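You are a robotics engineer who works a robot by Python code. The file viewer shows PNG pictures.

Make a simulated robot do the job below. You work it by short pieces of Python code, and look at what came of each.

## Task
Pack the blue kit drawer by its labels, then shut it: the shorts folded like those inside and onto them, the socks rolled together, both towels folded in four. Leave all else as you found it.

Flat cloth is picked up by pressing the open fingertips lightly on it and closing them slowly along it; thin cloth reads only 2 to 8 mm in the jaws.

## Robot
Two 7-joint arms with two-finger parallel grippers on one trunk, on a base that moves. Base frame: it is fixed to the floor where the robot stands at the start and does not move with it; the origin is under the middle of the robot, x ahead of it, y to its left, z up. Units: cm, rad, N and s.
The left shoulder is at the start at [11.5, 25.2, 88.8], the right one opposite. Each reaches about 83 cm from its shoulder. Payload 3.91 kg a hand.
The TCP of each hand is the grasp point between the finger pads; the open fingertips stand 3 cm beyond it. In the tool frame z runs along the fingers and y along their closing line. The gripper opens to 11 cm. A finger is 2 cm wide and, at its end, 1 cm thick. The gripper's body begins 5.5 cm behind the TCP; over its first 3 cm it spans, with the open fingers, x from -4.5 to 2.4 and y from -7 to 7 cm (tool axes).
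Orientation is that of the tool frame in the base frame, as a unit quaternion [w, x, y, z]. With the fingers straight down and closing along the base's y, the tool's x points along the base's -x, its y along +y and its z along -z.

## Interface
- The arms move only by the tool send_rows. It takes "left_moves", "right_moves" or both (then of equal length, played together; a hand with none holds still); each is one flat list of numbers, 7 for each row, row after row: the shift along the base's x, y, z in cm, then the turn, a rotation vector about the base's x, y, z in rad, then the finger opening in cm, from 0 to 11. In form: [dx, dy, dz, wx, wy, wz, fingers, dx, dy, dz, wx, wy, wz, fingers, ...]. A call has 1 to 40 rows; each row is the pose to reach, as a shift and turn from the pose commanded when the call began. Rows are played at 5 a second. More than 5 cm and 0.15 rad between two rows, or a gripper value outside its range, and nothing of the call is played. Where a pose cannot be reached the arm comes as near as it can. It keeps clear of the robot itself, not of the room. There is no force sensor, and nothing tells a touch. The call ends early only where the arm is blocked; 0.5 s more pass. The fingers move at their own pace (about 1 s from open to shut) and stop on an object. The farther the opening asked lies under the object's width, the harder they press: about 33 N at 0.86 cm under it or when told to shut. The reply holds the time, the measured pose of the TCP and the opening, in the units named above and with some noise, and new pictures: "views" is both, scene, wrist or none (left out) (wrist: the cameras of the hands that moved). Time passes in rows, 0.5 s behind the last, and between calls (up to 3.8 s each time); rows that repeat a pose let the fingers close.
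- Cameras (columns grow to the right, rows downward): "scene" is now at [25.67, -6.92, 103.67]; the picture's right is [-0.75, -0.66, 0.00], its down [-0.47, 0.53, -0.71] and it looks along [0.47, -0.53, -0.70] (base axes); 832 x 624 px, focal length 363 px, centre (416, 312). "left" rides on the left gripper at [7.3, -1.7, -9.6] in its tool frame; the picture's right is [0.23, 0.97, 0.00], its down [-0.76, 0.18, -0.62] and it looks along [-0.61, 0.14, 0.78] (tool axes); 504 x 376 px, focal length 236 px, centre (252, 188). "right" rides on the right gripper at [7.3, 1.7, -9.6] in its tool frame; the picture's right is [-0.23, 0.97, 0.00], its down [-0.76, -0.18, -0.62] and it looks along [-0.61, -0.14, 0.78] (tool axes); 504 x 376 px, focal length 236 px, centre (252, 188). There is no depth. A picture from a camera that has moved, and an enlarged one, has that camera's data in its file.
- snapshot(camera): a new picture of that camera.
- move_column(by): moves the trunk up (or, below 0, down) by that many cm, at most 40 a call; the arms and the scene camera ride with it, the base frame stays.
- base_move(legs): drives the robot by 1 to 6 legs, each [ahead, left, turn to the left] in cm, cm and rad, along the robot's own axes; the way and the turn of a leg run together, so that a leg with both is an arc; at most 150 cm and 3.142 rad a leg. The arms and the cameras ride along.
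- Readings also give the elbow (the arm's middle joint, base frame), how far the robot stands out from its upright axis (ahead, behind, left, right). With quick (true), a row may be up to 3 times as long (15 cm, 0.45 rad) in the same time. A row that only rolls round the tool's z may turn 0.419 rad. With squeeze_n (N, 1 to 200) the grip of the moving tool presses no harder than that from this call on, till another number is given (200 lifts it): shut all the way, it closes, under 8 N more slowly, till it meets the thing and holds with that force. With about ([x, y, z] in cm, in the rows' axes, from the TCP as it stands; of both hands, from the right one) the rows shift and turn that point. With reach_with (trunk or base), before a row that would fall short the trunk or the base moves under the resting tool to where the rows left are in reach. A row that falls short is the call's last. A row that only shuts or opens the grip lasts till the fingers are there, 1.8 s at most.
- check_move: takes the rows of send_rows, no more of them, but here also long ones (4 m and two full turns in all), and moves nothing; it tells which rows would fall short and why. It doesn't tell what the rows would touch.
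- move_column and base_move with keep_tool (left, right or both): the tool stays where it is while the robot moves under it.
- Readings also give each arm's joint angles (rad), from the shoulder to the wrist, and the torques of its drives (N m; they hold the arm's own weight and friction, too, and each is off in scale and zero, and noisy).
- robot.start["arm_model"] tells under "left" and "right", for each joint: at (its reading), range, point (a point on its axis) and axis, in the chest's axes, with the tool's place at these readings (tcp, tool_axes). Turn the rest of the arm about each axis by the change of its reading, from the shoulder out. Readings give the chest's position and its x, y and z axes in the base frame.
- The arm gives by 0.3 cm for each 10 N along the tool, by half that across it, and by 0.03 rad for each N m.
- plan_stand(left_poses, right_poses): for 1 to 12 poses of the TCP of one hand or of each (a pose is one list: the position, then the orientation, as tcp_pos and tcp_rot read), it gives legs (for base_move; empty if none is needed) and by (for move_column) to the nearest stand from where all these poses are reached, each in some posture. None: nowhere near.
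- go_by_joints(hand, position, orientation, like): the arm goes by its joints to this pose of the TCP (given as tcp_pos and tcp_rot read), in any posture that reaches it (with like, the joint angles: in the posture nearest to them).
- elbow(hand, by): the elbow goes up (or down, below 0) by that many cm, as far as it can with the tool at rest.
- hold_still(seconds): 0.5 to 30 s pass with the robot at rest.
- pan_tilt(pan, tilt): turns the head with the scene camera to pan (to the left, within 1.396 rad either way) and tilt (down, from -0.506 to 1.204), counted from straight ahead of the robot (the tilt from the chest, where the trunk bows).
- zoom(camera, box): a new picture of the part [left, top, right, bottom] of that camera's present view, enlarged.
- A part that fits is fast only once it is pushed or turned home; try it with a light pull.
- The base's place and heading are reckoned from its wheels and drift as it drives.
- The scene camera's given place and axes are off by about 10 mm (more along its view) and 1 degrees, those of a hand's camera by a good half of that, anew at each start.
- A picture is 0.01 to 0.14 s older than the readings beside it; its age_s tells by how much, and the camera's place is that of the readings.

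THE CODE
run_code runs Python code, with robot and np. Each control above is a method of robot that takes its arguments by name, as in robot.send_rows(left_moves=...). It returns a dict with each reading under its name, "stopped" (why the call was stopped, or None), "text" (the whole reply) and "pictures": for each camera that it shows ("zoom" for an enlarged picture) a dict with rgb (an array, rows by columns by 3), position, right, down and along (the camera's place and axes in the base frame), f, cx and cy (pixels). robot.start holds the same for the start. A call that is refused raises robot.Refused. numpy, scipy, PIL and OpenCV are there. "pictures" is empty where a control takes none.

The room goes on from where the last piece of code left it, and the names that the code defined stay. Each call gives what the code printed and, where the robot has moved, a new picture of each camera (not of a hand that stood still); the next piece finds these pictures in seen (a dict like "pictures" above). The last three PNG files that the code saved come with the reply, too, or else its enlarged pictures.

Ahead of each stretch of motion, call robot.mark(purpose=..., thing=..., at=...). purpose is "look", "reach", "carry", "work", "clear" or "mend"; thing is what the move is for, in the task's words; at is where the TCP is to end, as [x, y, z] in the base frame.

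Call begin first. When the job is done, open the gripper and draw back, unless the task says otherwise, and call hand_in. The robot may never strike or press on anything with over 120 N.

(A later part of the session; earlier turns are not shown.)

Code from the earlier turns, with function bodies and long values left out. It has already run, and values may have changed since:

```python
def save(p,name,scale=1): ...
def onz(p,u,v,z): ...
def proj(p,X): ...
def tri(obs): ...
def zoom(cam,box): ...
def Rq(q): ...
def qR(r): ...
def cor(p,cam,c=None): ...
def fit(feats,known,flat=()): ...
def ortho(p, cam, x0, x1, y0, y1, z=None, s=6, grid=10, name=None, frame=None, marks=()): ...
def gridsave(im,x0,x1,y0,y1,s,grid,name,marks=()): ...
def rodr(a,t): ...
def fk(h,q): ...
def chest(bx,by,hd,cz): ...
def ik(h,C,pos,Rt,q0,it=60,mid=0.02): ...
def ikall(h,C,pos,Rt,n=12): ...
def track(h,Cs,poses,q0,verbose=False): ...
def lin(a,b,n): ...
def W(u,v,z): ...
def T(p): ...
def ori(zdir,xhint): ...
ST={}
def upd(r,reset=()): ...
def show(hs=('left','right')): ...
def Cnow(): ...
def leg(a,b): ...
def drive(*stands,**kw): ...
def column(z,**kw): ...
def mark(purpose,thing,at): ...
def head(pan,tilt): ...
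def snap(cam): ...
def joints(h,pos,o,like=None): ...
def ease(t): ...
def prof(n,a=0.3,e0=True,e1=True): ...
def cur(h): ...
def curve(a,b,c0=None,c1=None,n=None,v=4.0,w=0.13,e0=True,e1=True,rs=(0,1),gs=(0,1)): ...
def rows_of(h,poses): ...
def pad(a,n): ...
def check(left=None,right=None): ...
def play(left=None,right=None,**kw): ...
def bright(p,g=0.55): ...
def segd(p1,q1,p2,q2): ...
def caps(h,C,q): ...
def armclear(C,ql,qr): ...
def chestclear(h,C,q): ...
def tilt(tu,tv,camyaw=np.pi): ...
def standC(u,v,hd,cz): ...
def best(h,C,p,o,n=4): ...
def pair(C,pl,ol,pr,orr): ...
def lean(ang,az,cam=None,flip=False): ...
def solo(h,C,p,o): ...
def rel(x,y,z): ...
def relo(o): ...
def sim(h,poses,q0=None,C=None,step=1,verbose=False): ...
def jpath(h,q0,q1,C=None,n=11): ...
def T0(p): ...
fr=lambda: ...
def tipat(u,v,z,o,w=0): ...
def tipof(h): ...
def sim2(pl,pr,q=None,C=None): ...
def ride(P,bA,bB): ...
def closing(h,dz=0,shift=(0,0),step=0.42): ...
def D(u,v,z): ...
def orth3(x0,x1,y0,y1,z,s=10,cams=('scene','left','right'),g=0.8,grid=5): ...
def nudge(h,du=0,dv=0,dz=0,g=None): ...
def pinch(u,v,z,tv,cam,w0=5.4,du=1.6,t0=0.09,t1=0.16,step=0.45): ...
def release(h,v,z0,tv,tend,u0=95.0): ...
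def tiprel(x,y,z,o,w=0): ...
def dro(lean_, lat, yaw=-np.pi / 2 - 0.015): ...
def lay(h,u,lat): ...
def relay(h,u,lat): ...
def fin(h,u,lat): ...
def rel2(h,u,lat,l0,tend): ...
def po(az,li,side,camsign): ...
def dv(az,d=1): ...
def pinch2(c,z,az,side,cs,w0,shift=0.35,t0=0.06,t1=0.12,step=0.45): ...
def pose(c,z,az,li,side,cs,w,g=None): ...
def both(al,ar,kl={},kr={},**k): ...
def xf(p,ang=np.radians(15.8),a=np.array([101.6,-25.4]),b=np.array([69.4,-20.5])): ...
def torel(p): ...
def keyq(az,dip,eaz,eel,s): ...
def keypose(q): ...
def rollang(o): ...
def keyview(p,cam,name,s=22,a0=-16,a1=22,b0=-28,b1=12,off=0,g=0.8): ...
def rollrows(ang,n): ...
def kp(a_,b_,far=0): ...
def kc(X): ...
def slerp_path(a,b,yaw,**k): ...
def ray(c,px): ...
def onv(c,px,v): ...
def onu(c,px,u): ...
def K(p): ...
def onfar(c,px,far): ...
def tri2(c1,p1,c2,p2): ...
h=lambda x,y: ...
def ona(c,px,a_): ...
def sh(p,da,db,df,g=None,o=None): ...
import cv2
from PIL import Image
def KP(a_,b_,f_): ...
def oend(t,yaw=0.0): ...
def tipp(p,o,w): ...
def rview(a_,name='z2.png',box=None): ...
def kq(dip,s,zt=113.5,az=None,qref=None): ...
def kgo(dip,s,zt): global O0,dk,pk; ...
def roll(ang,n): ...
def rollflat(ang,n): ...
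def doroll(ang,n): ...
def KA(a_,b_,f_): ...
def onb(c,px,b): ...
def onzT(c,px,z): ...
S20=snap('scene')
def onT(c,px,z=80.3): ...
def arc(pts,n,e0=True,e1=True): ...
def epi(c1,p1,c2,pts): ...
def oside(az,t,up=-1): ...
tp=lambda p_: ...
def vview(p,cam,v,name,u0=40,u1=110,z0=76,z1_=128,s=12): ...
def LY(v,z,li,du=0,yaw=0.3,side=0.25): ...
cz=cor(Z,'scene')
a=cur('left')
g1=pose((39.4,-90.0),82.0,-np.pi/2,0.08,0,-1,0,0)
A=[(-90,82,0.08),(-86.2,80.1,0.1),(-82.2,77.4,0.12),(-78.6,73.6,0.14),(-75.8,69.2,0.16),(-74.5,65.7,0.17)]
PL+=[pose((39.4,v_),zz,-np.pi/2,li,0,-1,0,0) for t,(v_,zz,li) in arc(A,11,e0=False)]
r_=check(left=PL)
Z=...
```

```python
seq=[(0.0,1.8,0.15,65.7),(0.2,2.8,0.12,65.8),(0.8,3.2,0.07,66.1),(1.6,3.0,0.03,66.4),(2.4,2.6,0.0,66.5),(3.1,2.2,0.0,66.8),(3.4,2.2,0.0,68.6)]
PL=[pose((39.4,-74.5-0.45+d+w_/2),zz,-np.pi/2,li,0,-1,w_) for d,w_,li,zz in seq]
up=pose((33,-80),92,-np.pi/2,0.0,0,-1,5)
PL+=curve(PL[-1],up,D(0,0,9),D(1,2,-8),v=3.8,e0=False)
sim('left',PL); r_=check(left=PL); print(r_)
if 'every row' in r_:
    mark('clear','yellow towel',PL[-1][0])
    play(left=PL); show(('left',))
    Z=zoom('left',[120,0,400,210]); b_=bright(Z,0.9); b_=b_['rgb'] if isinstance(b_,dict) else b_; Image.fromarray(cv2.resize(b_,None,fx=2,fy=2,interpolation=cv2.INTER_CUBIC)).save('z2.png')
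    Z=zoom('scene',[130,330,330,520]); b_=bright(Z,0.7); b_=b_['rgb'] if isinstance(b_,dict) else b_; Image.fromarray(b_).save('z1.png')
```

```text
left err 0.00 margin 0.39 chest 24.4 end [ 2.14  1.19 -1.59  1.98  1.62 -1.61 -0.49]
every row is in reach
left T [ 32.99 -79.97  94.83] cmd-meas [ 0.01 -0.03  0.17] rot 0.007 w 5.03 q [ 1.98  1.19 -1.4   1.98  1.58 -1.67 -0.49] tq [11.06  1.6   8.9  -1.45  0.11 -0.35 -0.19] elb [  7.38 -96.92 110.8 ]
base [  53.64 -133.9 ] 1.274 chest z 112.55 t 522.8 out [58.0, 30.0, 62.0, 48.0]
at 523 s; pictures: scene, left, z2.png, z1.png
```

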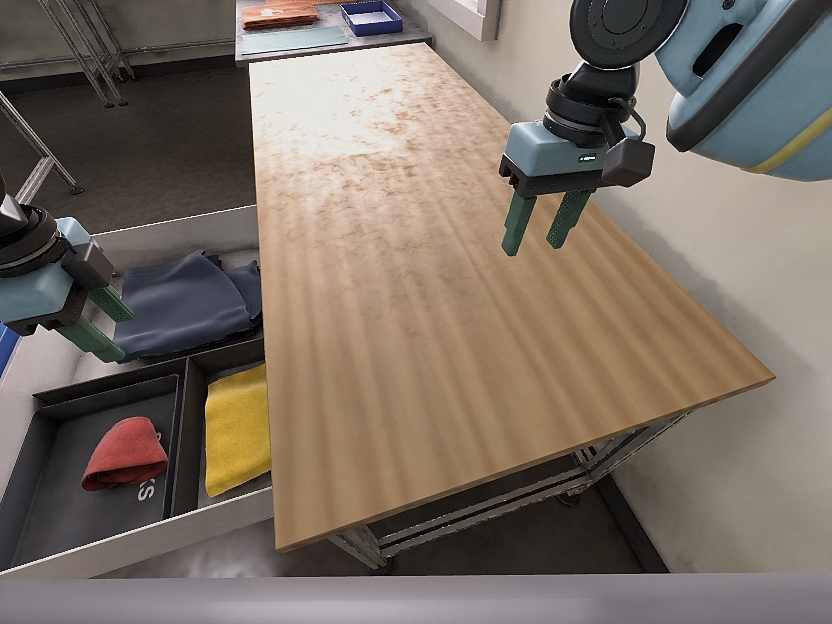

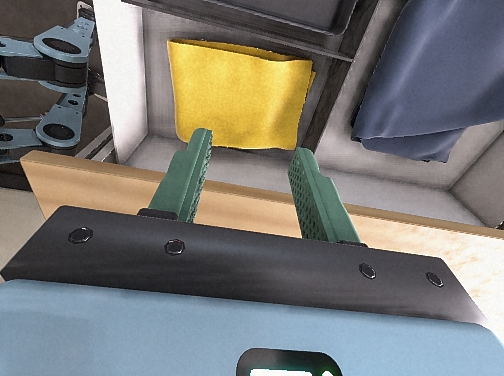

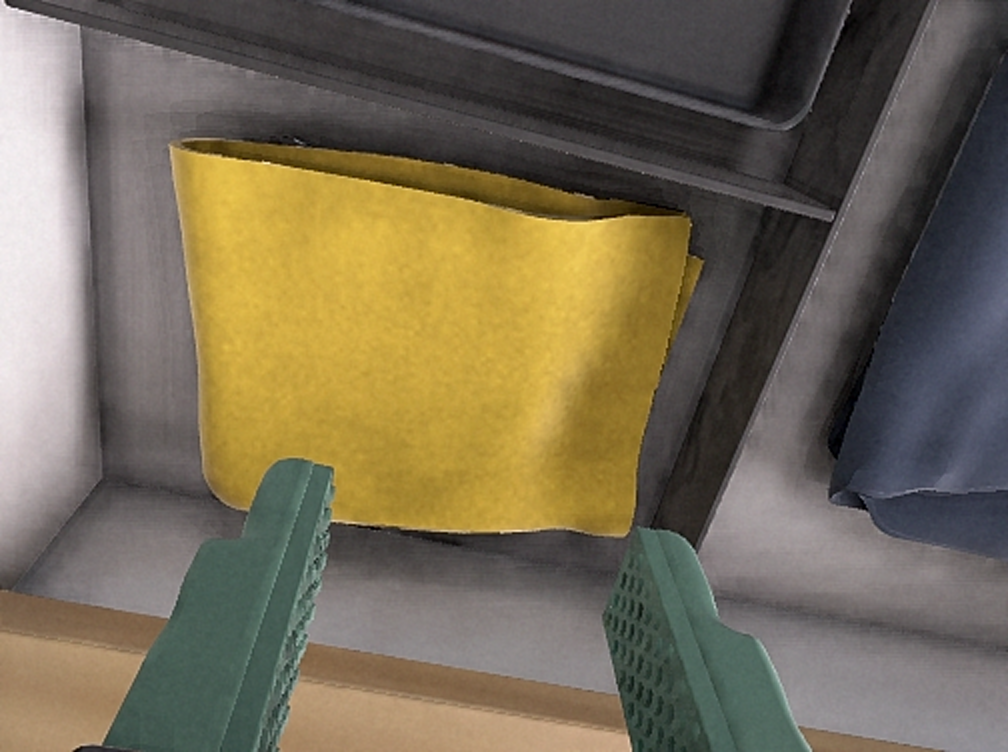

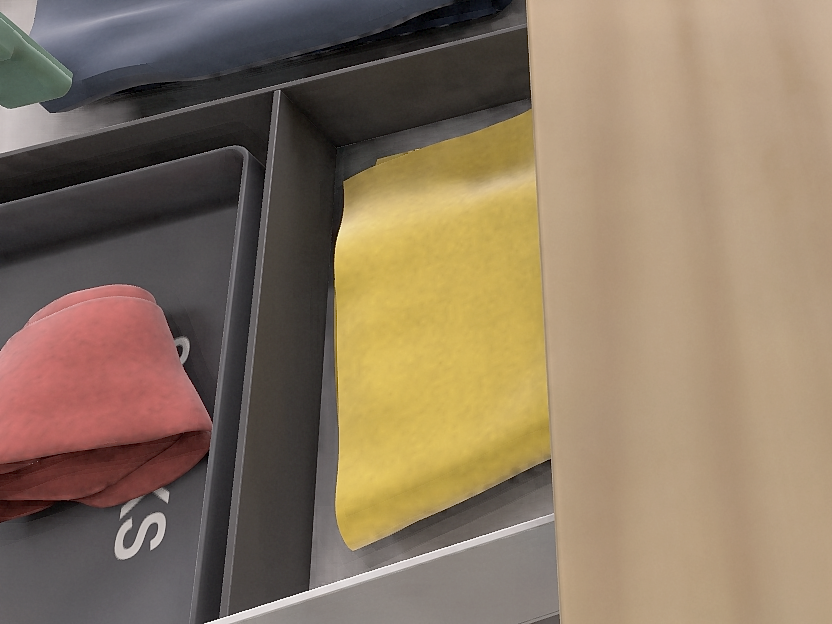

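```python
def sv(Z,name,g=0.75,sc=1):
    b_=bright(Z,g); b_=b_['rgb'] if isinstance(b_,dict) else b_
    Image.fromarray(cv2.resize(b_,None,fx=sc,fy=sc,interpolation=cv2.INTER_CUBIC)).save(name)
sv(zoom('left',[155,20,335,110]),'z1.png',0.7,2)
sv(zoom('scene',[100,235,280,375]),'z2.png',0.65)
Hl=snap('left'); ortho(Hl,'left',20,54,-100,-62,64.5,18,2,'o1.png',frame=fr())
```

```text
at 523 s; pictures: z1.png, z2.png, o1.png
```

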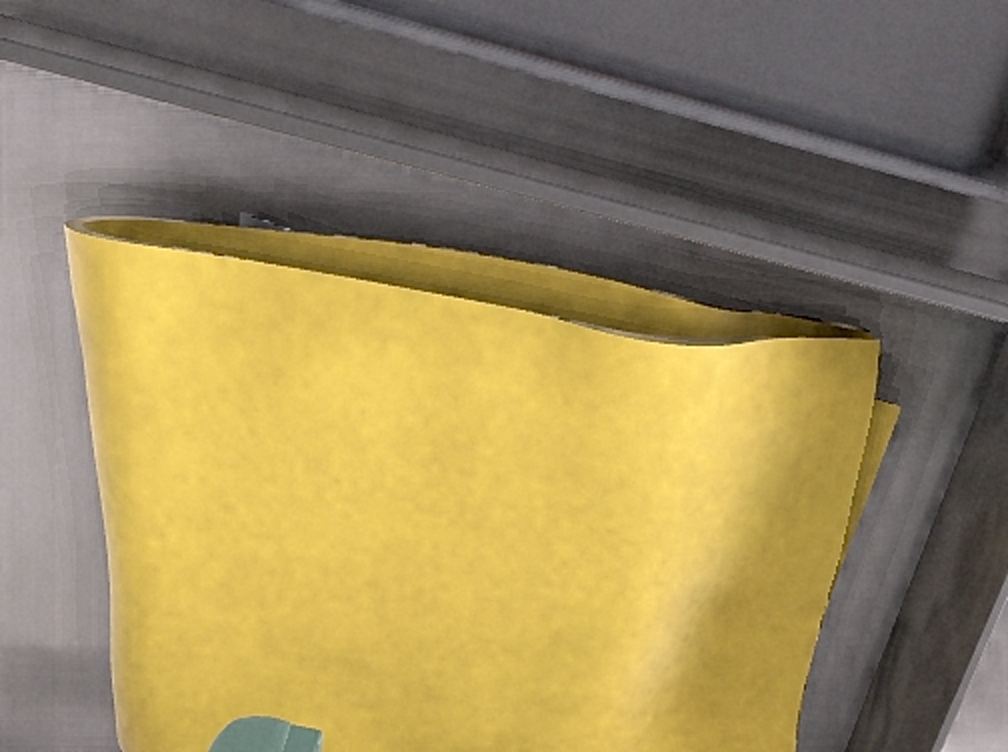

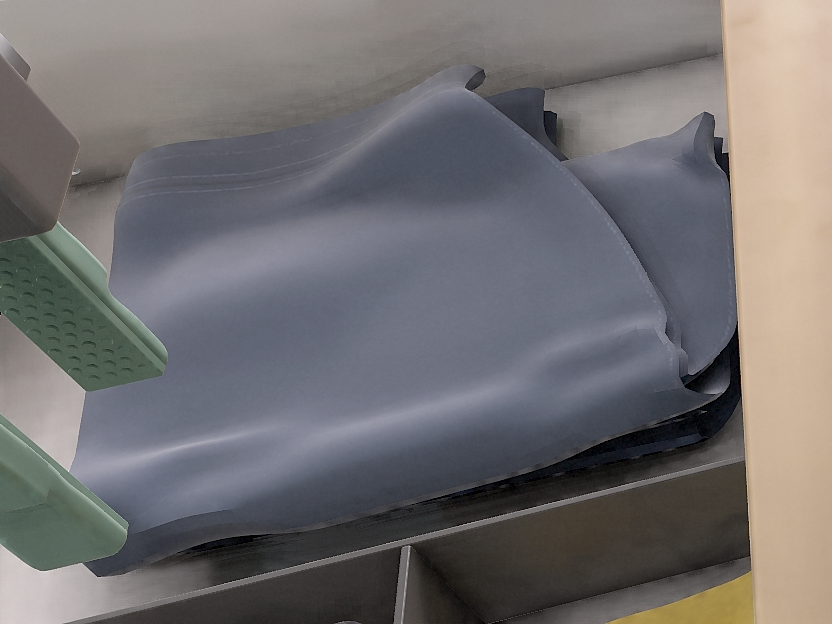

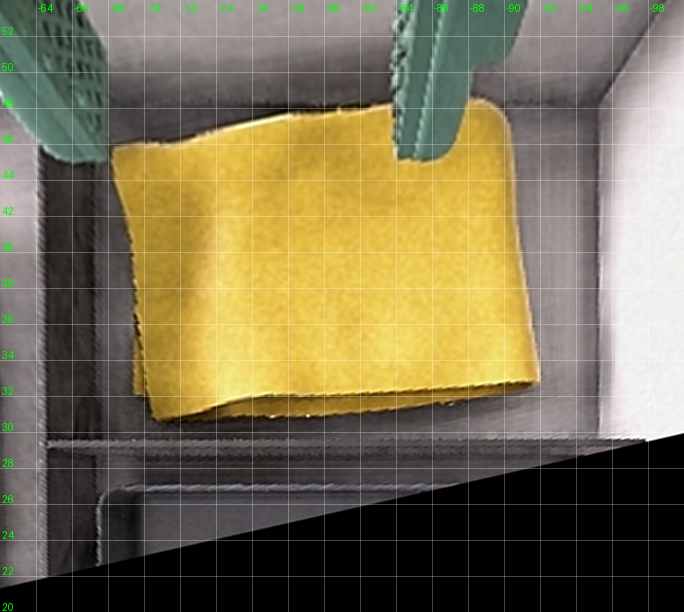

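```python
S23=snap('scene'); c23=cor(S23,'scene'); clh=cor(Hl,'left')
sv(zoom('left',[340,40,504,190]),'z1.png',0.7,2)
ortho(S20,'scene',-14,14,-106,-24,77.0,10,2,'o1.png',frame=fr())
c20=cor(S20,'scene')
print('panel top edges',onT(c23,(52,228),77),onT(c23,(66,232),77),onT(c23,(0,322),77))
for ps,pl in [((252,260),(447,161)),((203,250),(463,131))]:
    p_,e=tri2(c23,ps,clh,pl); print(T(p_).round(1),round(e,2))
C=Cnow(); a=cur('left')
def pushp(u,v,ln,z=69): return tipp(W(u,v,z),po(-np.pi/2,0,ln,-1),0)
for v_ in (-76,-79,-82,-86):
    for l0 in (0.35,0.5):
        P=curve(a,pushp(-4,v_,l0),D(-20,0,0),D(-2,0,14))+curve(pushp(-4,v_,l0),pushp(45.5,v_,0.8))
        print(v_,l0,end=' '); sim('left',P)
```

```text
panel top edges [  1.7 -29.2] [  5.1 -31.8] [  0.8 -56. ]
[ 40.3 -41.3  67.4] 1.0
[ 33.5 -48.4  75.5] 3.52
-76 0.35 left err 1.84 margin 0.22 chest 24.9 end [ 0.89  0.75 -0.55  1.45  1.57 -1.08 -1.19]
-76 0.5 left err 5.87 margin 0.07 chest 24.9 end [ 0.86  0.73 -0.5   1.45  1.53 -1.12 -1.19]
-79 0.35 left err 0.00 margin 0.37 chest 24.9 end [ 0.8   0.8  -0.55  1.58  1.55 -1.03 -1.13]
-79 0.5 left err 3.08 margin 0.00 chest 24.9 end [ 0.77  0.76 -0.46  1.58  1.5  -1.09 -1.13]
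-82 0.35 left err 0.00 margin 0.37 chest 24.9 end [ 0.74  0.87 -0.57  1.7   1.55 -0.96 -1.08]
-82 0.5 left err 0.00 margin 0.30 chest 24.9 end [ 0.67  0.78 -0.43  1.7   1.47 -1.06 -1.08]
-86 0.35 left err 0.00 margin 0.37 chest 24.9 end [ 0.95  1.09 -1.03  1.84  1.68 -0.63 -1.01]
-86 0.5 left err 0.00 margin 0.30 chest 24.7 end [ 0.54  0.81 -0.39  1.84  1.42 -1.02 -1.02]
at 523 s; pictures: z1.png, o1.png
```

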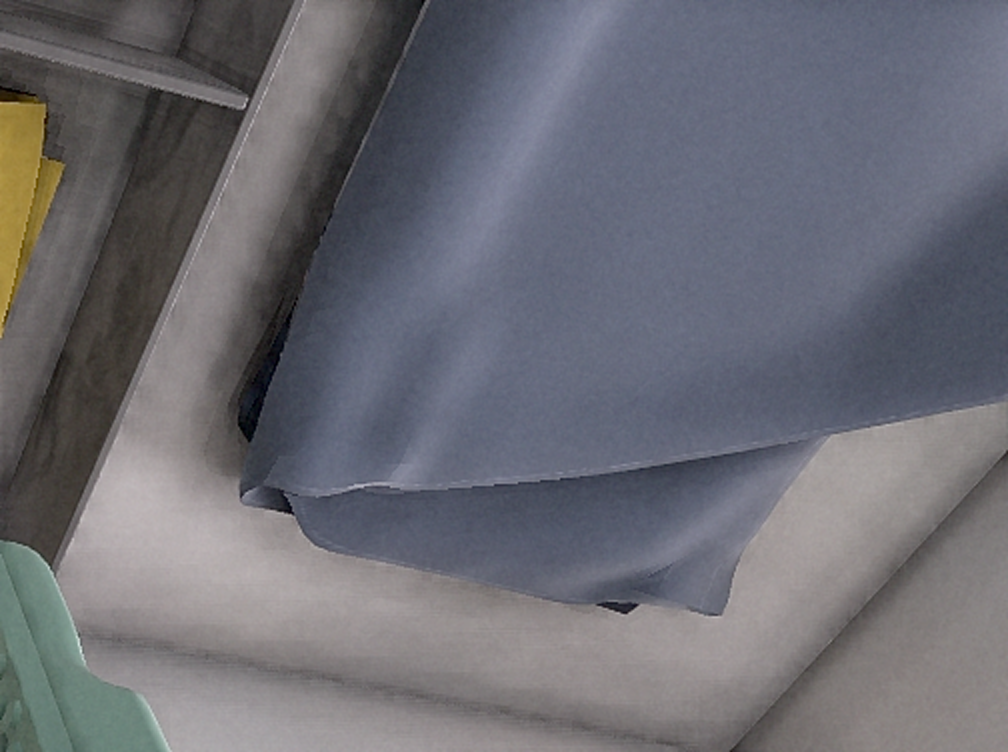

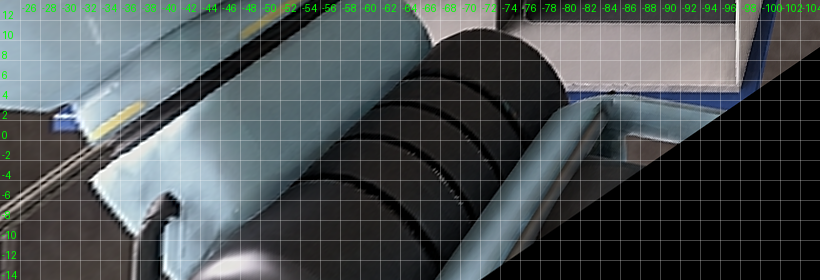

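```python
show(['left','right']) if False else None
import inspect
p=snap('scene'); save(p,'s_now.png',1.3) if True else None
print(tipof('left'),tipof('right'))
```

```text
[ 32.99 -79.97  91.83] [ 82.05 -87.94  98.22]
at 523 s; pictures: s_now.png
```

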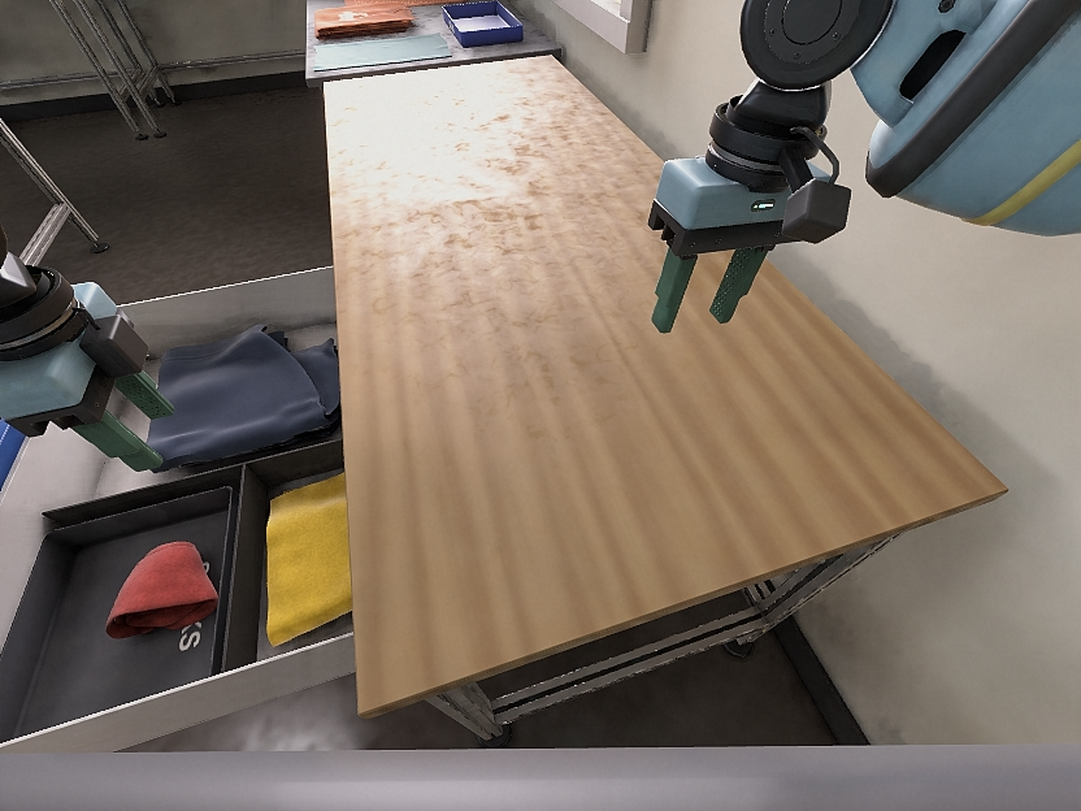

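```python
mark('look','blue kit drawer',list(cur('left')[0]))
r=head(0.75,0.85)
p=snap('scene'); save(p,'s_now.png',1.3)
pl=snap('left'); save(pl,'l_now.png',1.6)
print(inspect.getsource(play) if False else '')
```

```text
at 524 s; pictures: scene, s_now.png, l_now.png
```

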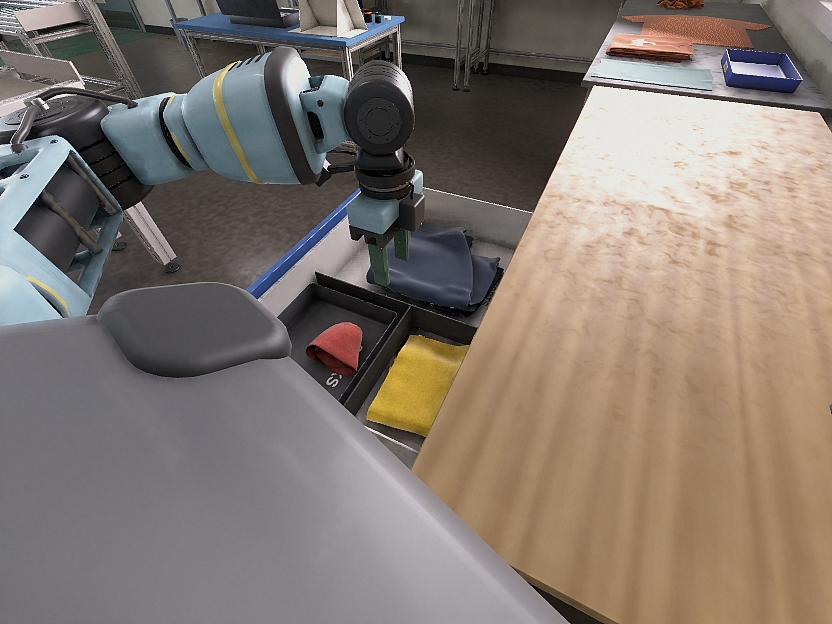

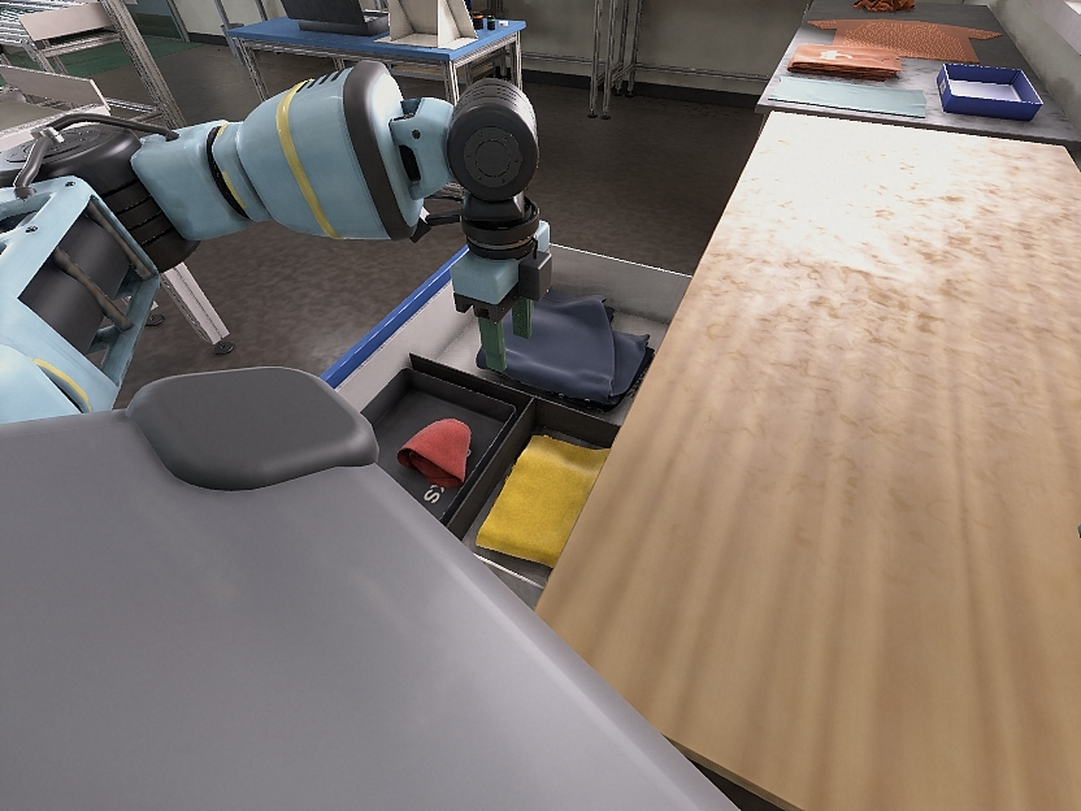

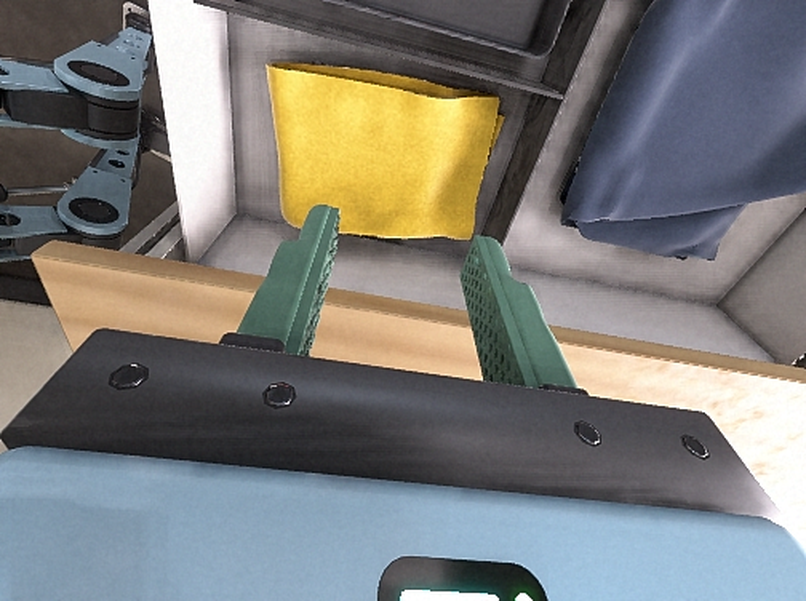

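```python
p=snap('scene')
c=cor(p,'scene')
for px in [(250,287),(300,242),(345,203),(256,294),(305,249),(350,208)]:
    print(px, onT(c,px,77))
for px in [(414,468),(470,345),(535,207),(592,88)]:
    print('table',px,onT(c,px,80))
v=-81
def pushpath(v,l0=0.35,l1=0.8,u0=-4,u1=43.0):
    a=cur('left')
    g0=pushp(u0,v,l0)
    P1=curve(a,g0,D(-20,0,0),D(-2,0,14))
    return P1,g0
P1,g0=pushpath(v)
print(len(P1))
for q in P1:
    pos,R,g=q
    tip=pos+R.apply([0,0,3])
    print(np.round(T(pos),1),np.round(T(tip),1),round(g,1))
print(check(left=P1))
```

```text
(250, 287) [  0.9 -82.9]
(300, 242) [  1.  -67.2]
(345, 203) [  1.5 -49.7]
(256, 294) [  3.3 -83.9]
(305, 249) [  3.5 -68.7]
(350, 208) [  3.8 -51.1]
table (414, 468) [  45.8 -100.8]
table (470, 345) [ 45.6 -80. ]
table (535, 207) [ 45.4 -37. ]
table (592, 88) [45.5 48.6]
16
[ 31.7 -80.   95. ] [ 31.7 -80.   92. ] 4.9
[ 29.8 -80.   94.9] [ 29.8 -80.   91.9] 4.7
[ 27.2 -80.   94.7] [ 27.3 -80.   91.7] 4.4
[ 24.  -80.1  94.4] [ 24.2 -80.1  91.4] 4.1
[ 20.3 -80.1  93.8] [ 20.5 -80.1  90.8] 3.7
[ 16.4 -80.2  92.9] [ 16.7 -80.2  89.9] 3.3
[ 12.6 -80.3  91.7] [ 13.  -80.3  88.7] 2.9
[  8.8 -80.4  90.2] [  9.4 -80.4  87.3] 2.5
[  5.3 -80.5  88.4] [  5.9 -80.5  85.5] 2.1
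[  1.9 -80.6  86.2] [  2.6 -80.6  83.3] 1.7
[ -1.  -80.8  83.5] [ -0.2 -80.8  80.6] 1.3
[ -3.3 -80.9  80.5] [ -2.4 -80.9  77.6] 0.9
[ -4.6 -80.9  77.6] [ -3.7 -80.9  74.7] 0.6
[ -5.1 -81.   75.1] [ -4.1 -81.   72.2] 0.3
[ -5.2 -81.   73.1] [ -4.1 -81.   70.3] 0.1
[ -5.  -81.   71.8] [ -4. -81.  69.] 0.0
every row is in reach
at 524 s; pictures: scene
```

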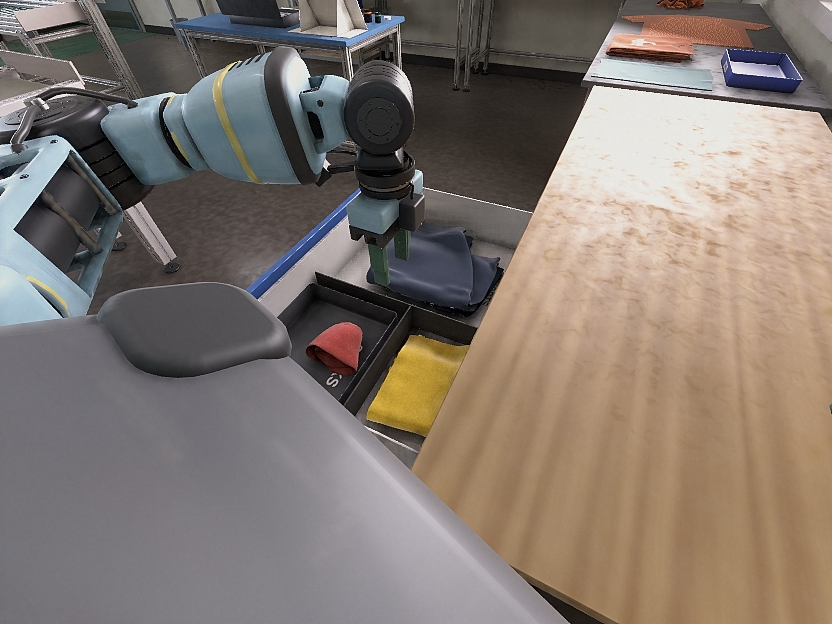

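```python
v=-82
g0=pushp(-3.5,v,0.45)
P1=curve(cur('left'),g0,D(-20,0,0),D(-4,0,14))
def pushrows(ua,ub,la,lb,n,v=-82):
    out=[]
    for i in range(1,n+1):
        s=i/n
        out.append(pushp(ua+(ub-ua)*s,v,la+(lb-la)*s))
    return out
P2=pushrows(-3.5,45,0.45,0.8,20)
print(check(left=P1+P2[:20]))
for q in P1:
    pos,R,g=q
    tip=pos+R.apply([0,0,3]); cn=pos+R.apply([-4.5,0,-5.5])
    print(np.round(T(tip),1),np.round(T(cn),1),round(g,1))
```

```text
every row is in reach
[ 31.8 -80.   92. ] [ 36.2 -80.  100.5] 4.9
[ 30.1 -80.   91.9] [ 34.3 -80.  100.5] 4.7
[ 27.8 -80.   91.8] [ 31.9 -80.  100.5] 4.5
[ 24.9 -80.1  91.5] [ 28.8 -80.1 100.3] 4.2
[ 21.6 -80.2  91. ] [ 25.2 -80.2  99.9] 3.8
[ 18.  -80.3  90.2] [ 21.2 -80.3  99.3] 3.4
[ 14.4 -80.5  89.3] [ 17.3 -80.5  98.4] 3.1
[ 10.9 -80.7  88. ] [ 13.5 -80.7  97.3] 2.7
[  7.5 -80.9  86.5] [  9.8 -80.9  95.9] 2.3
[  4.3 -81.1  84.7] [  6.3 -81.1  94.1] 1.9
[  1.3 -81.3  82.6] [  2.9 -81.3  92. ] 1.6
[ -1.3 -81.6  79.9] [  0.  -81.6  89.4] 1.2
[ -3.1 -81.8  77. ] [ -2.  -81.8  86.6] 0.8
[ -3.9 -81.9  74.3] [ -3.1 -81.9  83.9] 0.5
[ -4.  -82.   71.9] [ -3.4 -82.   81.5] 0.3
[ -3.8 -82.   70.2] [ -3.4 -82.   79.8] 0.1
[ -3.5 -82.   69. ] [ -3.1 -82.   78.6] 0.0
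at 524 s; pictures: scene
```

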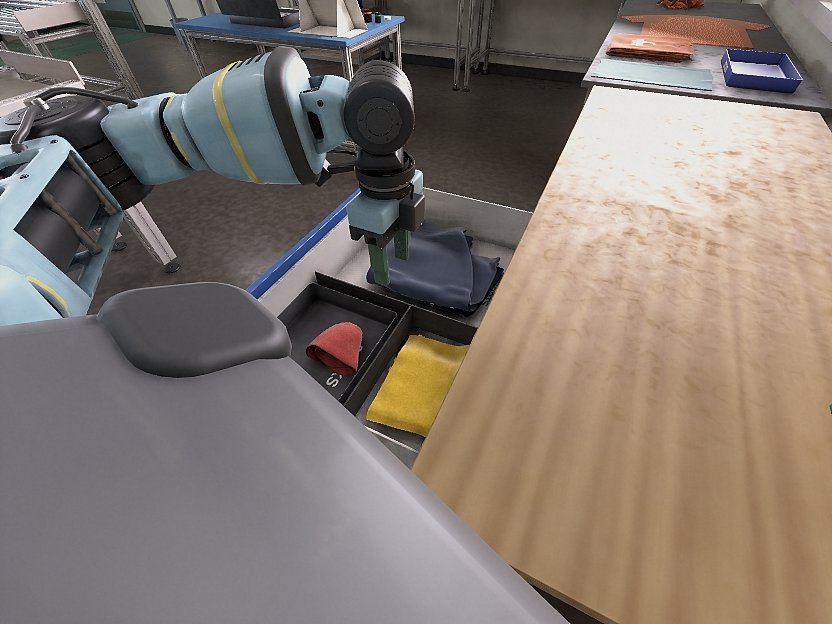

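```python
mark('reach','blue kit drawer',list(g0[0]))
r=play(left=P1)
show(['left'])
print(tipof('left'))
```

```text
left T [ -4.78 -81.95  71.53] cmd-meas [-0.02 -0.05  0.17] rot 0.009 w 0.0 q [ 1.41  1.32 -1.76  0.63  2.62 -1.26 -2.33] tq [ 6.63 14.05  3.67 -5.03  0.34 -0.61 -0.13] elb [   3.67 -102.83  104.19]
base [  53.64 -133.9 ] 1.274 chest z 112.4 t 528.3 out [58.0, 30.0, 85.0, 48.0]
[ -3.49 -81.94  68.39]
at 528 s; pictures: scene, left
```

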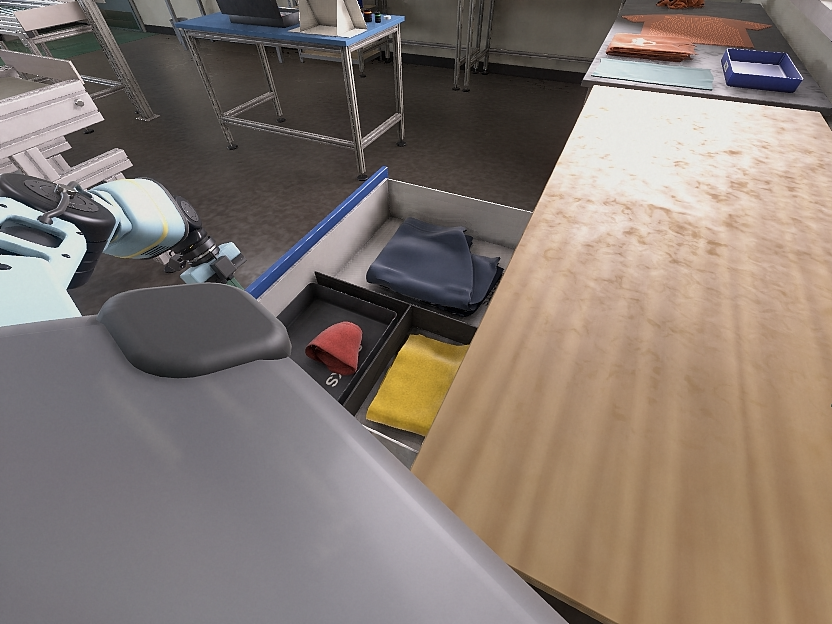

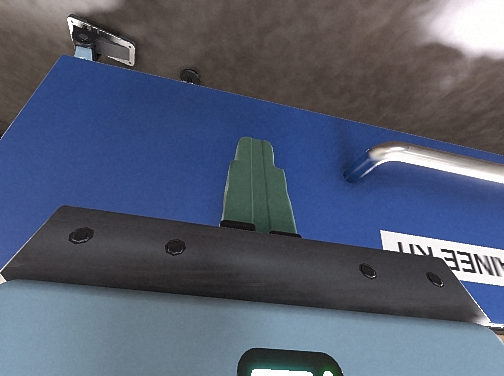

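```python
Z=zoom('scene',[270,170,540,440]); sv(Z,'z_last.png',0.8,1.2) if True else None
```

```text
at 528 s; pictures: z_last.png
```

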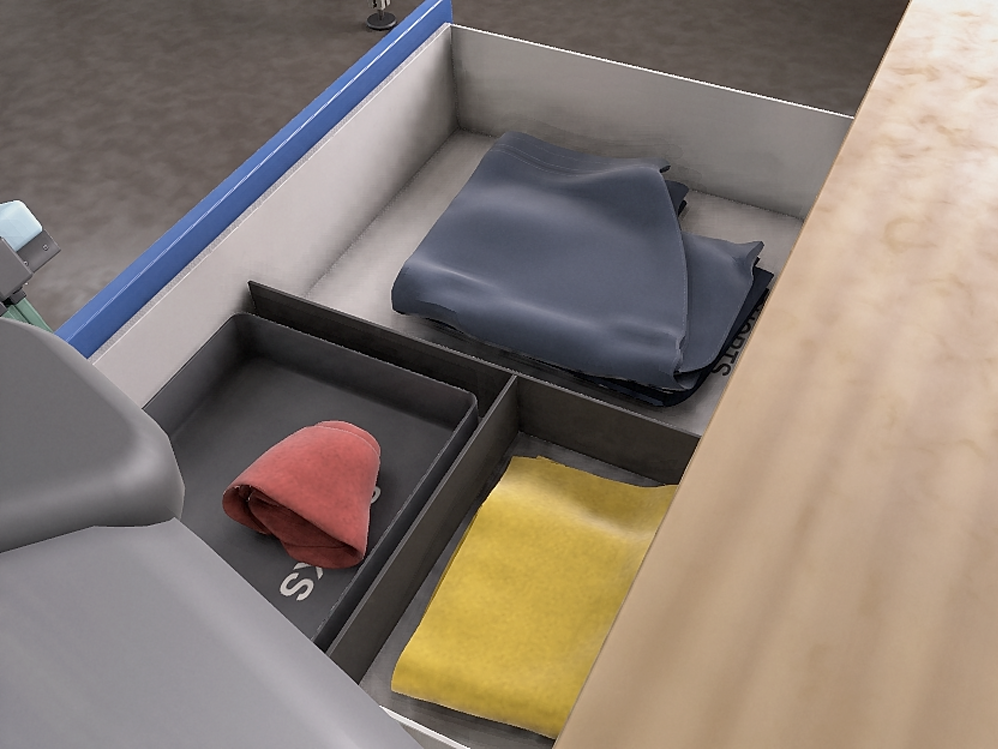

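```python
steps=[0.8,1.0,1.0,1.0,1.0,1.2,1.5,1.8]+[2.0]*14+[1.8,1.5,1.2,0.9,0.6,0.3]
us=-3.5+np.cumsum(steps)
print(us[-1],len(us))
def lean(u): return float(np.interp(u,[-3.5,3,45],[0.45,0.53,0.8]))
P2=[pushp(u,-82,lean(u)) for u in us]
print(check(left=P2))
mark('work','blue kit drawer',list(pushp(44.5,-82,0.8)[0]))
r=play(left=P2)
show(['left'])
print(tipof('left'))
```

```text
40.099999999999994 28
every row is in reach
left T [ 37.83 -81.97  70.99] cmd-meas [ 0.18 -0.02  0.17] rot 0.012 w 0.0 q [ 1.54  1.18 -1.75  1.69  2.24 -0.52 -1.43] tq [11.44  3.93  8.93  0.93  0.83  0.24 -0.17] elb [  6.93 -98.89 103.41]
base [  53.64 -133.9 ] 1.274 chest z 112.53 t 534.1 out [58.0, 30.0, 62.0, 48.0]
[ 39.9  -81.97  68.13]
at 534 s; pictures: scene, left
```

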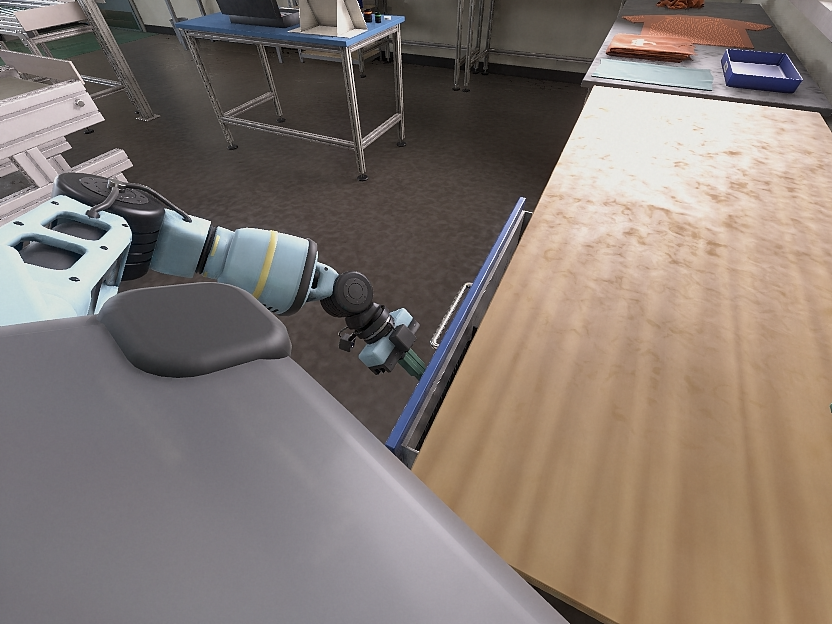

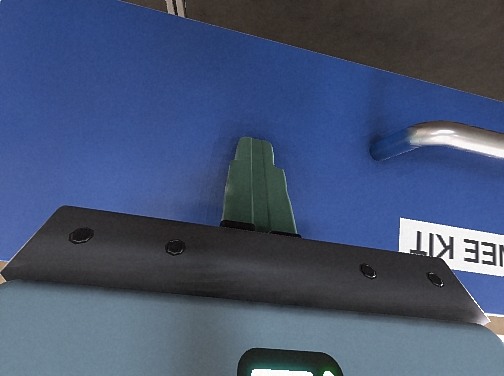

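```python
Z=zoom('scene',[340,340,480,480]); sv(Z,'z1.png',0.7,1.0)
Z2=zoom('scene',[470,170,570,270]); sv(Z2,'z2.png',0.7,1.0)
pl=snap('left'); sv(pl,'l_now.png',0.6,2)
c=cor(snap('scene'),'scene')
for px in [(386,444),(394,447),(521,198),(526,199)]:
    print(px,onT(c,px,77))
```

```text
(386, 444) [ 40.4 -98.8]
(394, 447) [ 41.6 -98.6]
(521, 198) [ 40.7 -29.6]
(526, 199) [ 42.  -29.5]
at 534 s; pictures: z1.png, z2.png, l_now.png
```

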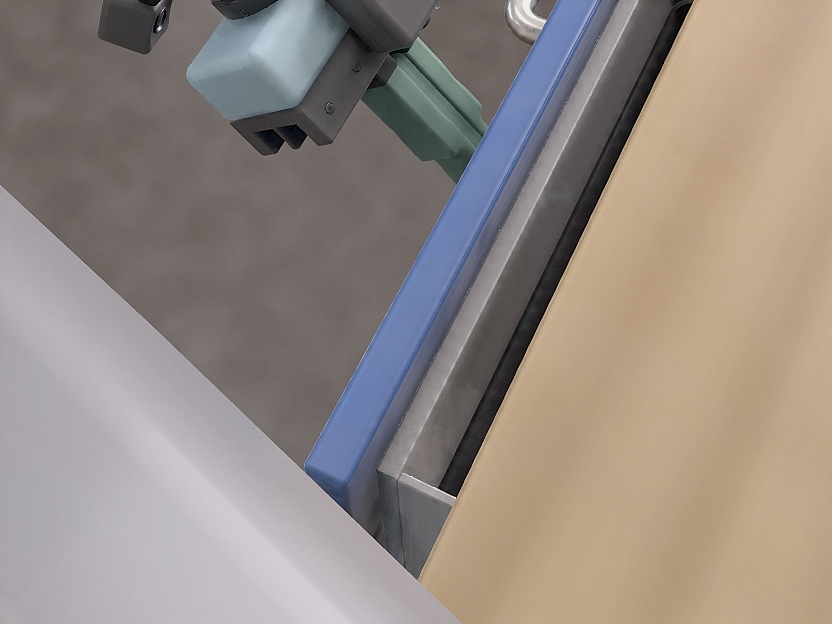

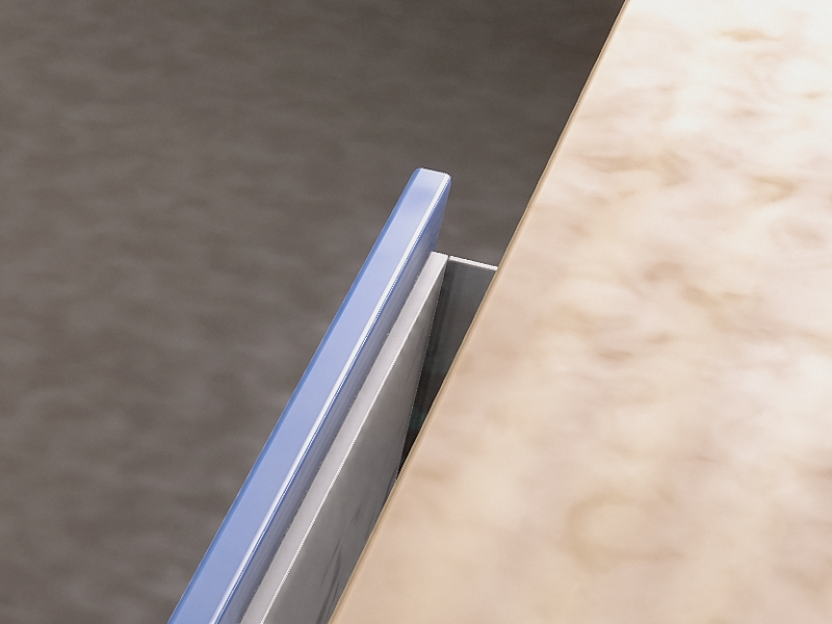

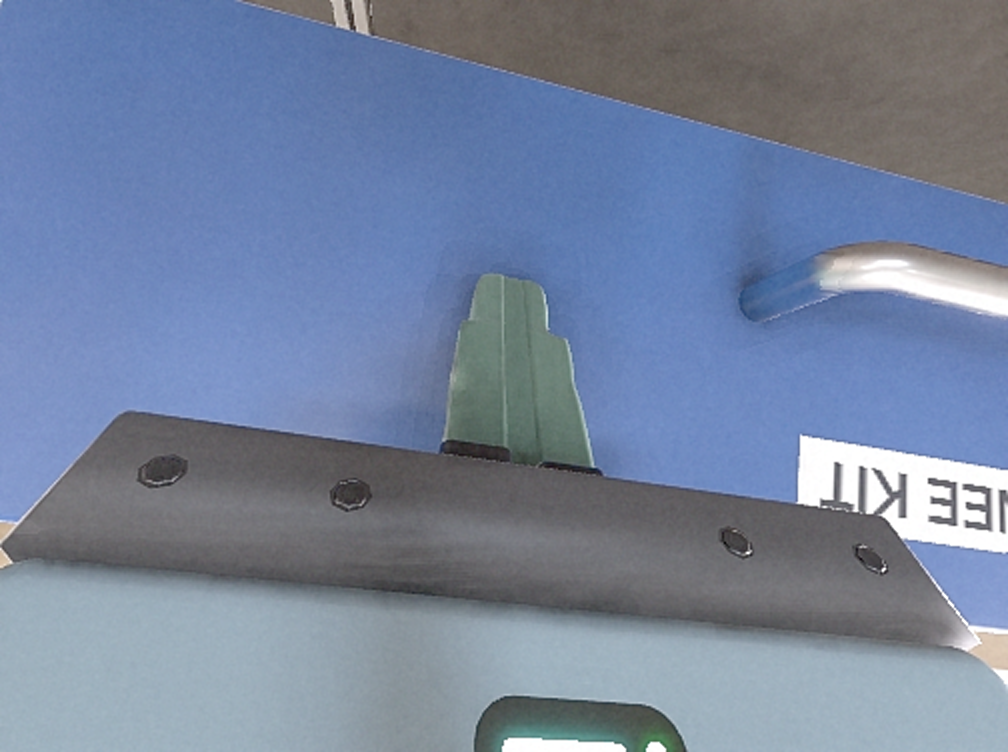

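```python
def lag():
    r=ST if isinstance(ST,dict) else None
    return None
P3=[pushp(u,-82,lean(u)) for u in [40.7,41.5,42.3,43.0,43.5]]
r=play(left=P3)
show(['left'])
print(tipof('left'))
print([k for k in r.keys()])
```

```text
left T [ 41.16 -81.96  70.96] cmd-meas [ 0.21 -0.02  0.15] rot 0.009 w 0.0 q [ 1.55  1.12 -1.74  1.69  2.2  -0.48 -1.36] tq [12.24  3.44  8.85  1.47  0.86  0.22 -0.16] elb [  8.44 -97.69 102.51]
base [  53.64 -133.89] 1.274 chest z 112.53 t 535.5 out [58.0, 30.0, 61.0, 48.0]
[ 43.28 -81.97  68.13]
['stopped', 'text', 'time_s', 'left_tcp_pos', 'left_tcp_rot', 'left_gripper_width', 'left_joint angles', 'left_joint torques', 'left_elbow', 'right_tcp_pos', 'right_tcp_rot', 'right_gripper_width', 'right_joint angles', 'right_joint torques', 'right_elbow', "left joints allow a turn about the tool's z of", 'trunk travel left (down, up)', 'robot x, y, heading', 'stands out', 'chest position', 'chest axes', 'head pan, tilt', 'pictures']
at 535 s; pictures: scene, left
```

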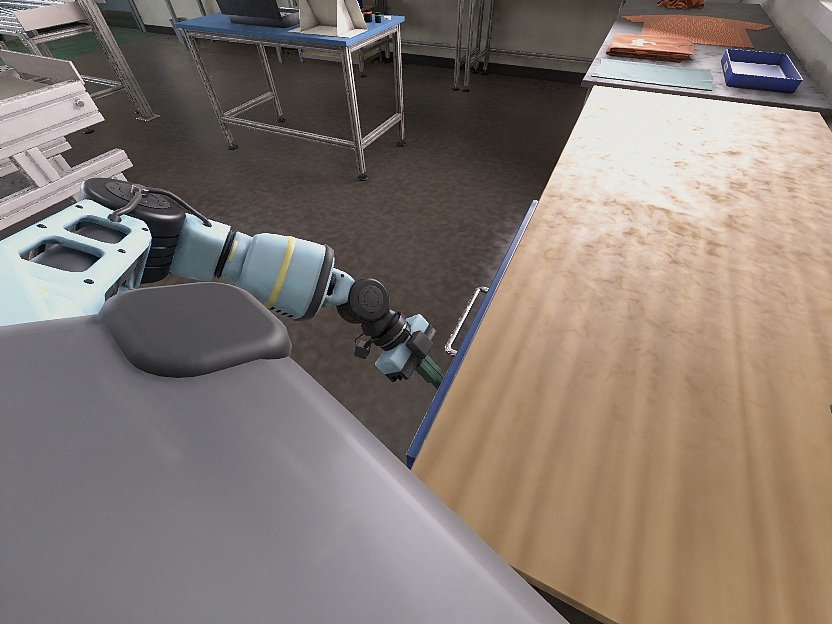

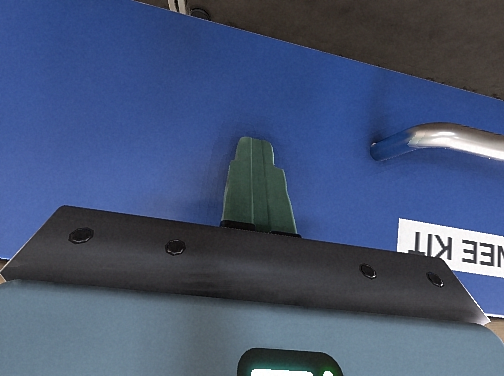

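```python
ucmd=43.5
for k in range(6):
    un=ucmd+1.0
    g=pushp(un,-82,lean(un))
    try:
        r=play(left=[g])
    except RuntimeError as e:
        print('ERR',e); ucmd=un; break
    ucmd=un
    m=T(np.array(r['left_tcp_pos'])); lg=T(g[0])[0]-m[0]
    print(un,'lag',round(lg,2),np.round(r['left_joint torques'],1))
    if lg>0.42: break
show(['left'])
print(tipof('left'))
```

```text
44.5 lag 0.59 [13.4 -1.4 10.3  2.4  1.1  0.6 -0.1]
left T [ 41.76 -81.97  70.95] cmd-meas [0.59 0.02 0.15] rot 0.012 w 0.0 q [ 1.58  1.1  -1.79  1.7   2.21 -0.45 -1.35] tq [13.36 -1.42 10.3   2.41  1.09  0.64 -0.08] elb [  8.78 -97.13 102.8 ]
base [  53.63 -133.9 ] 1.275 chest z 112.56 t 535.9 out [58.0, 30.0, 61.0, 48.0]
[ 43.89 -81.97  68.12]
at 536 s; pictures: scene, left
```

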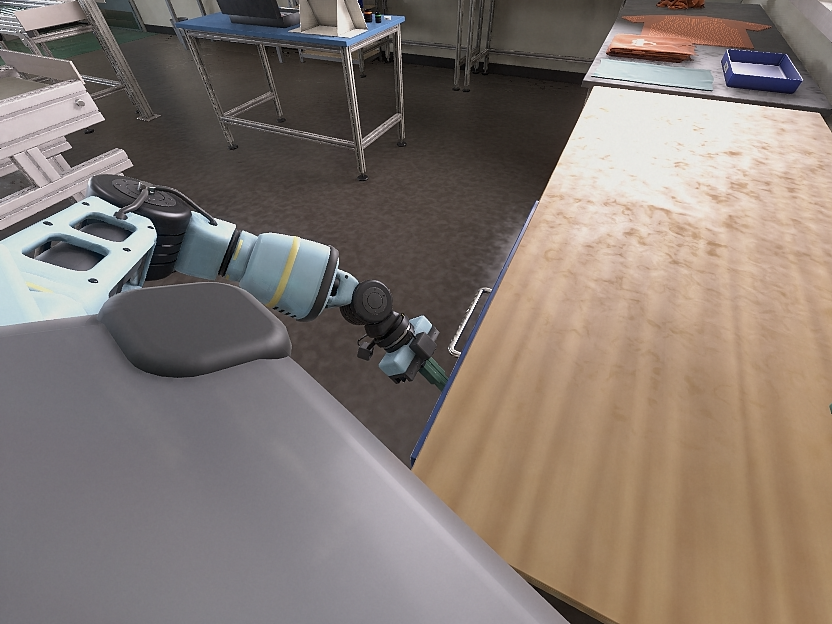

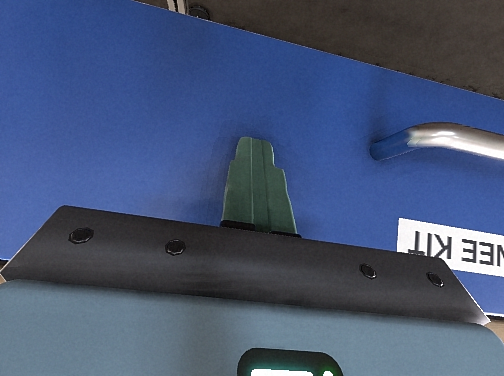

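```python
r=robot.snapshot(camera='left')
print(r['text'][:1500])
if 'left_tcp_pos' in r:
    print(T(np.array(r['left_tcp_pos'])), T(g[0]))
Z=zoom('scene',[340,340,480,480]); sv(Z,'z1.png',0.7,1.0)
Z2=zoom('scene',[490,170,590,270]); sv(Z2,'z2.png',0.7,1.0)
```

```text
taken
at 536 s; pictures: z1.png, z2.png
```

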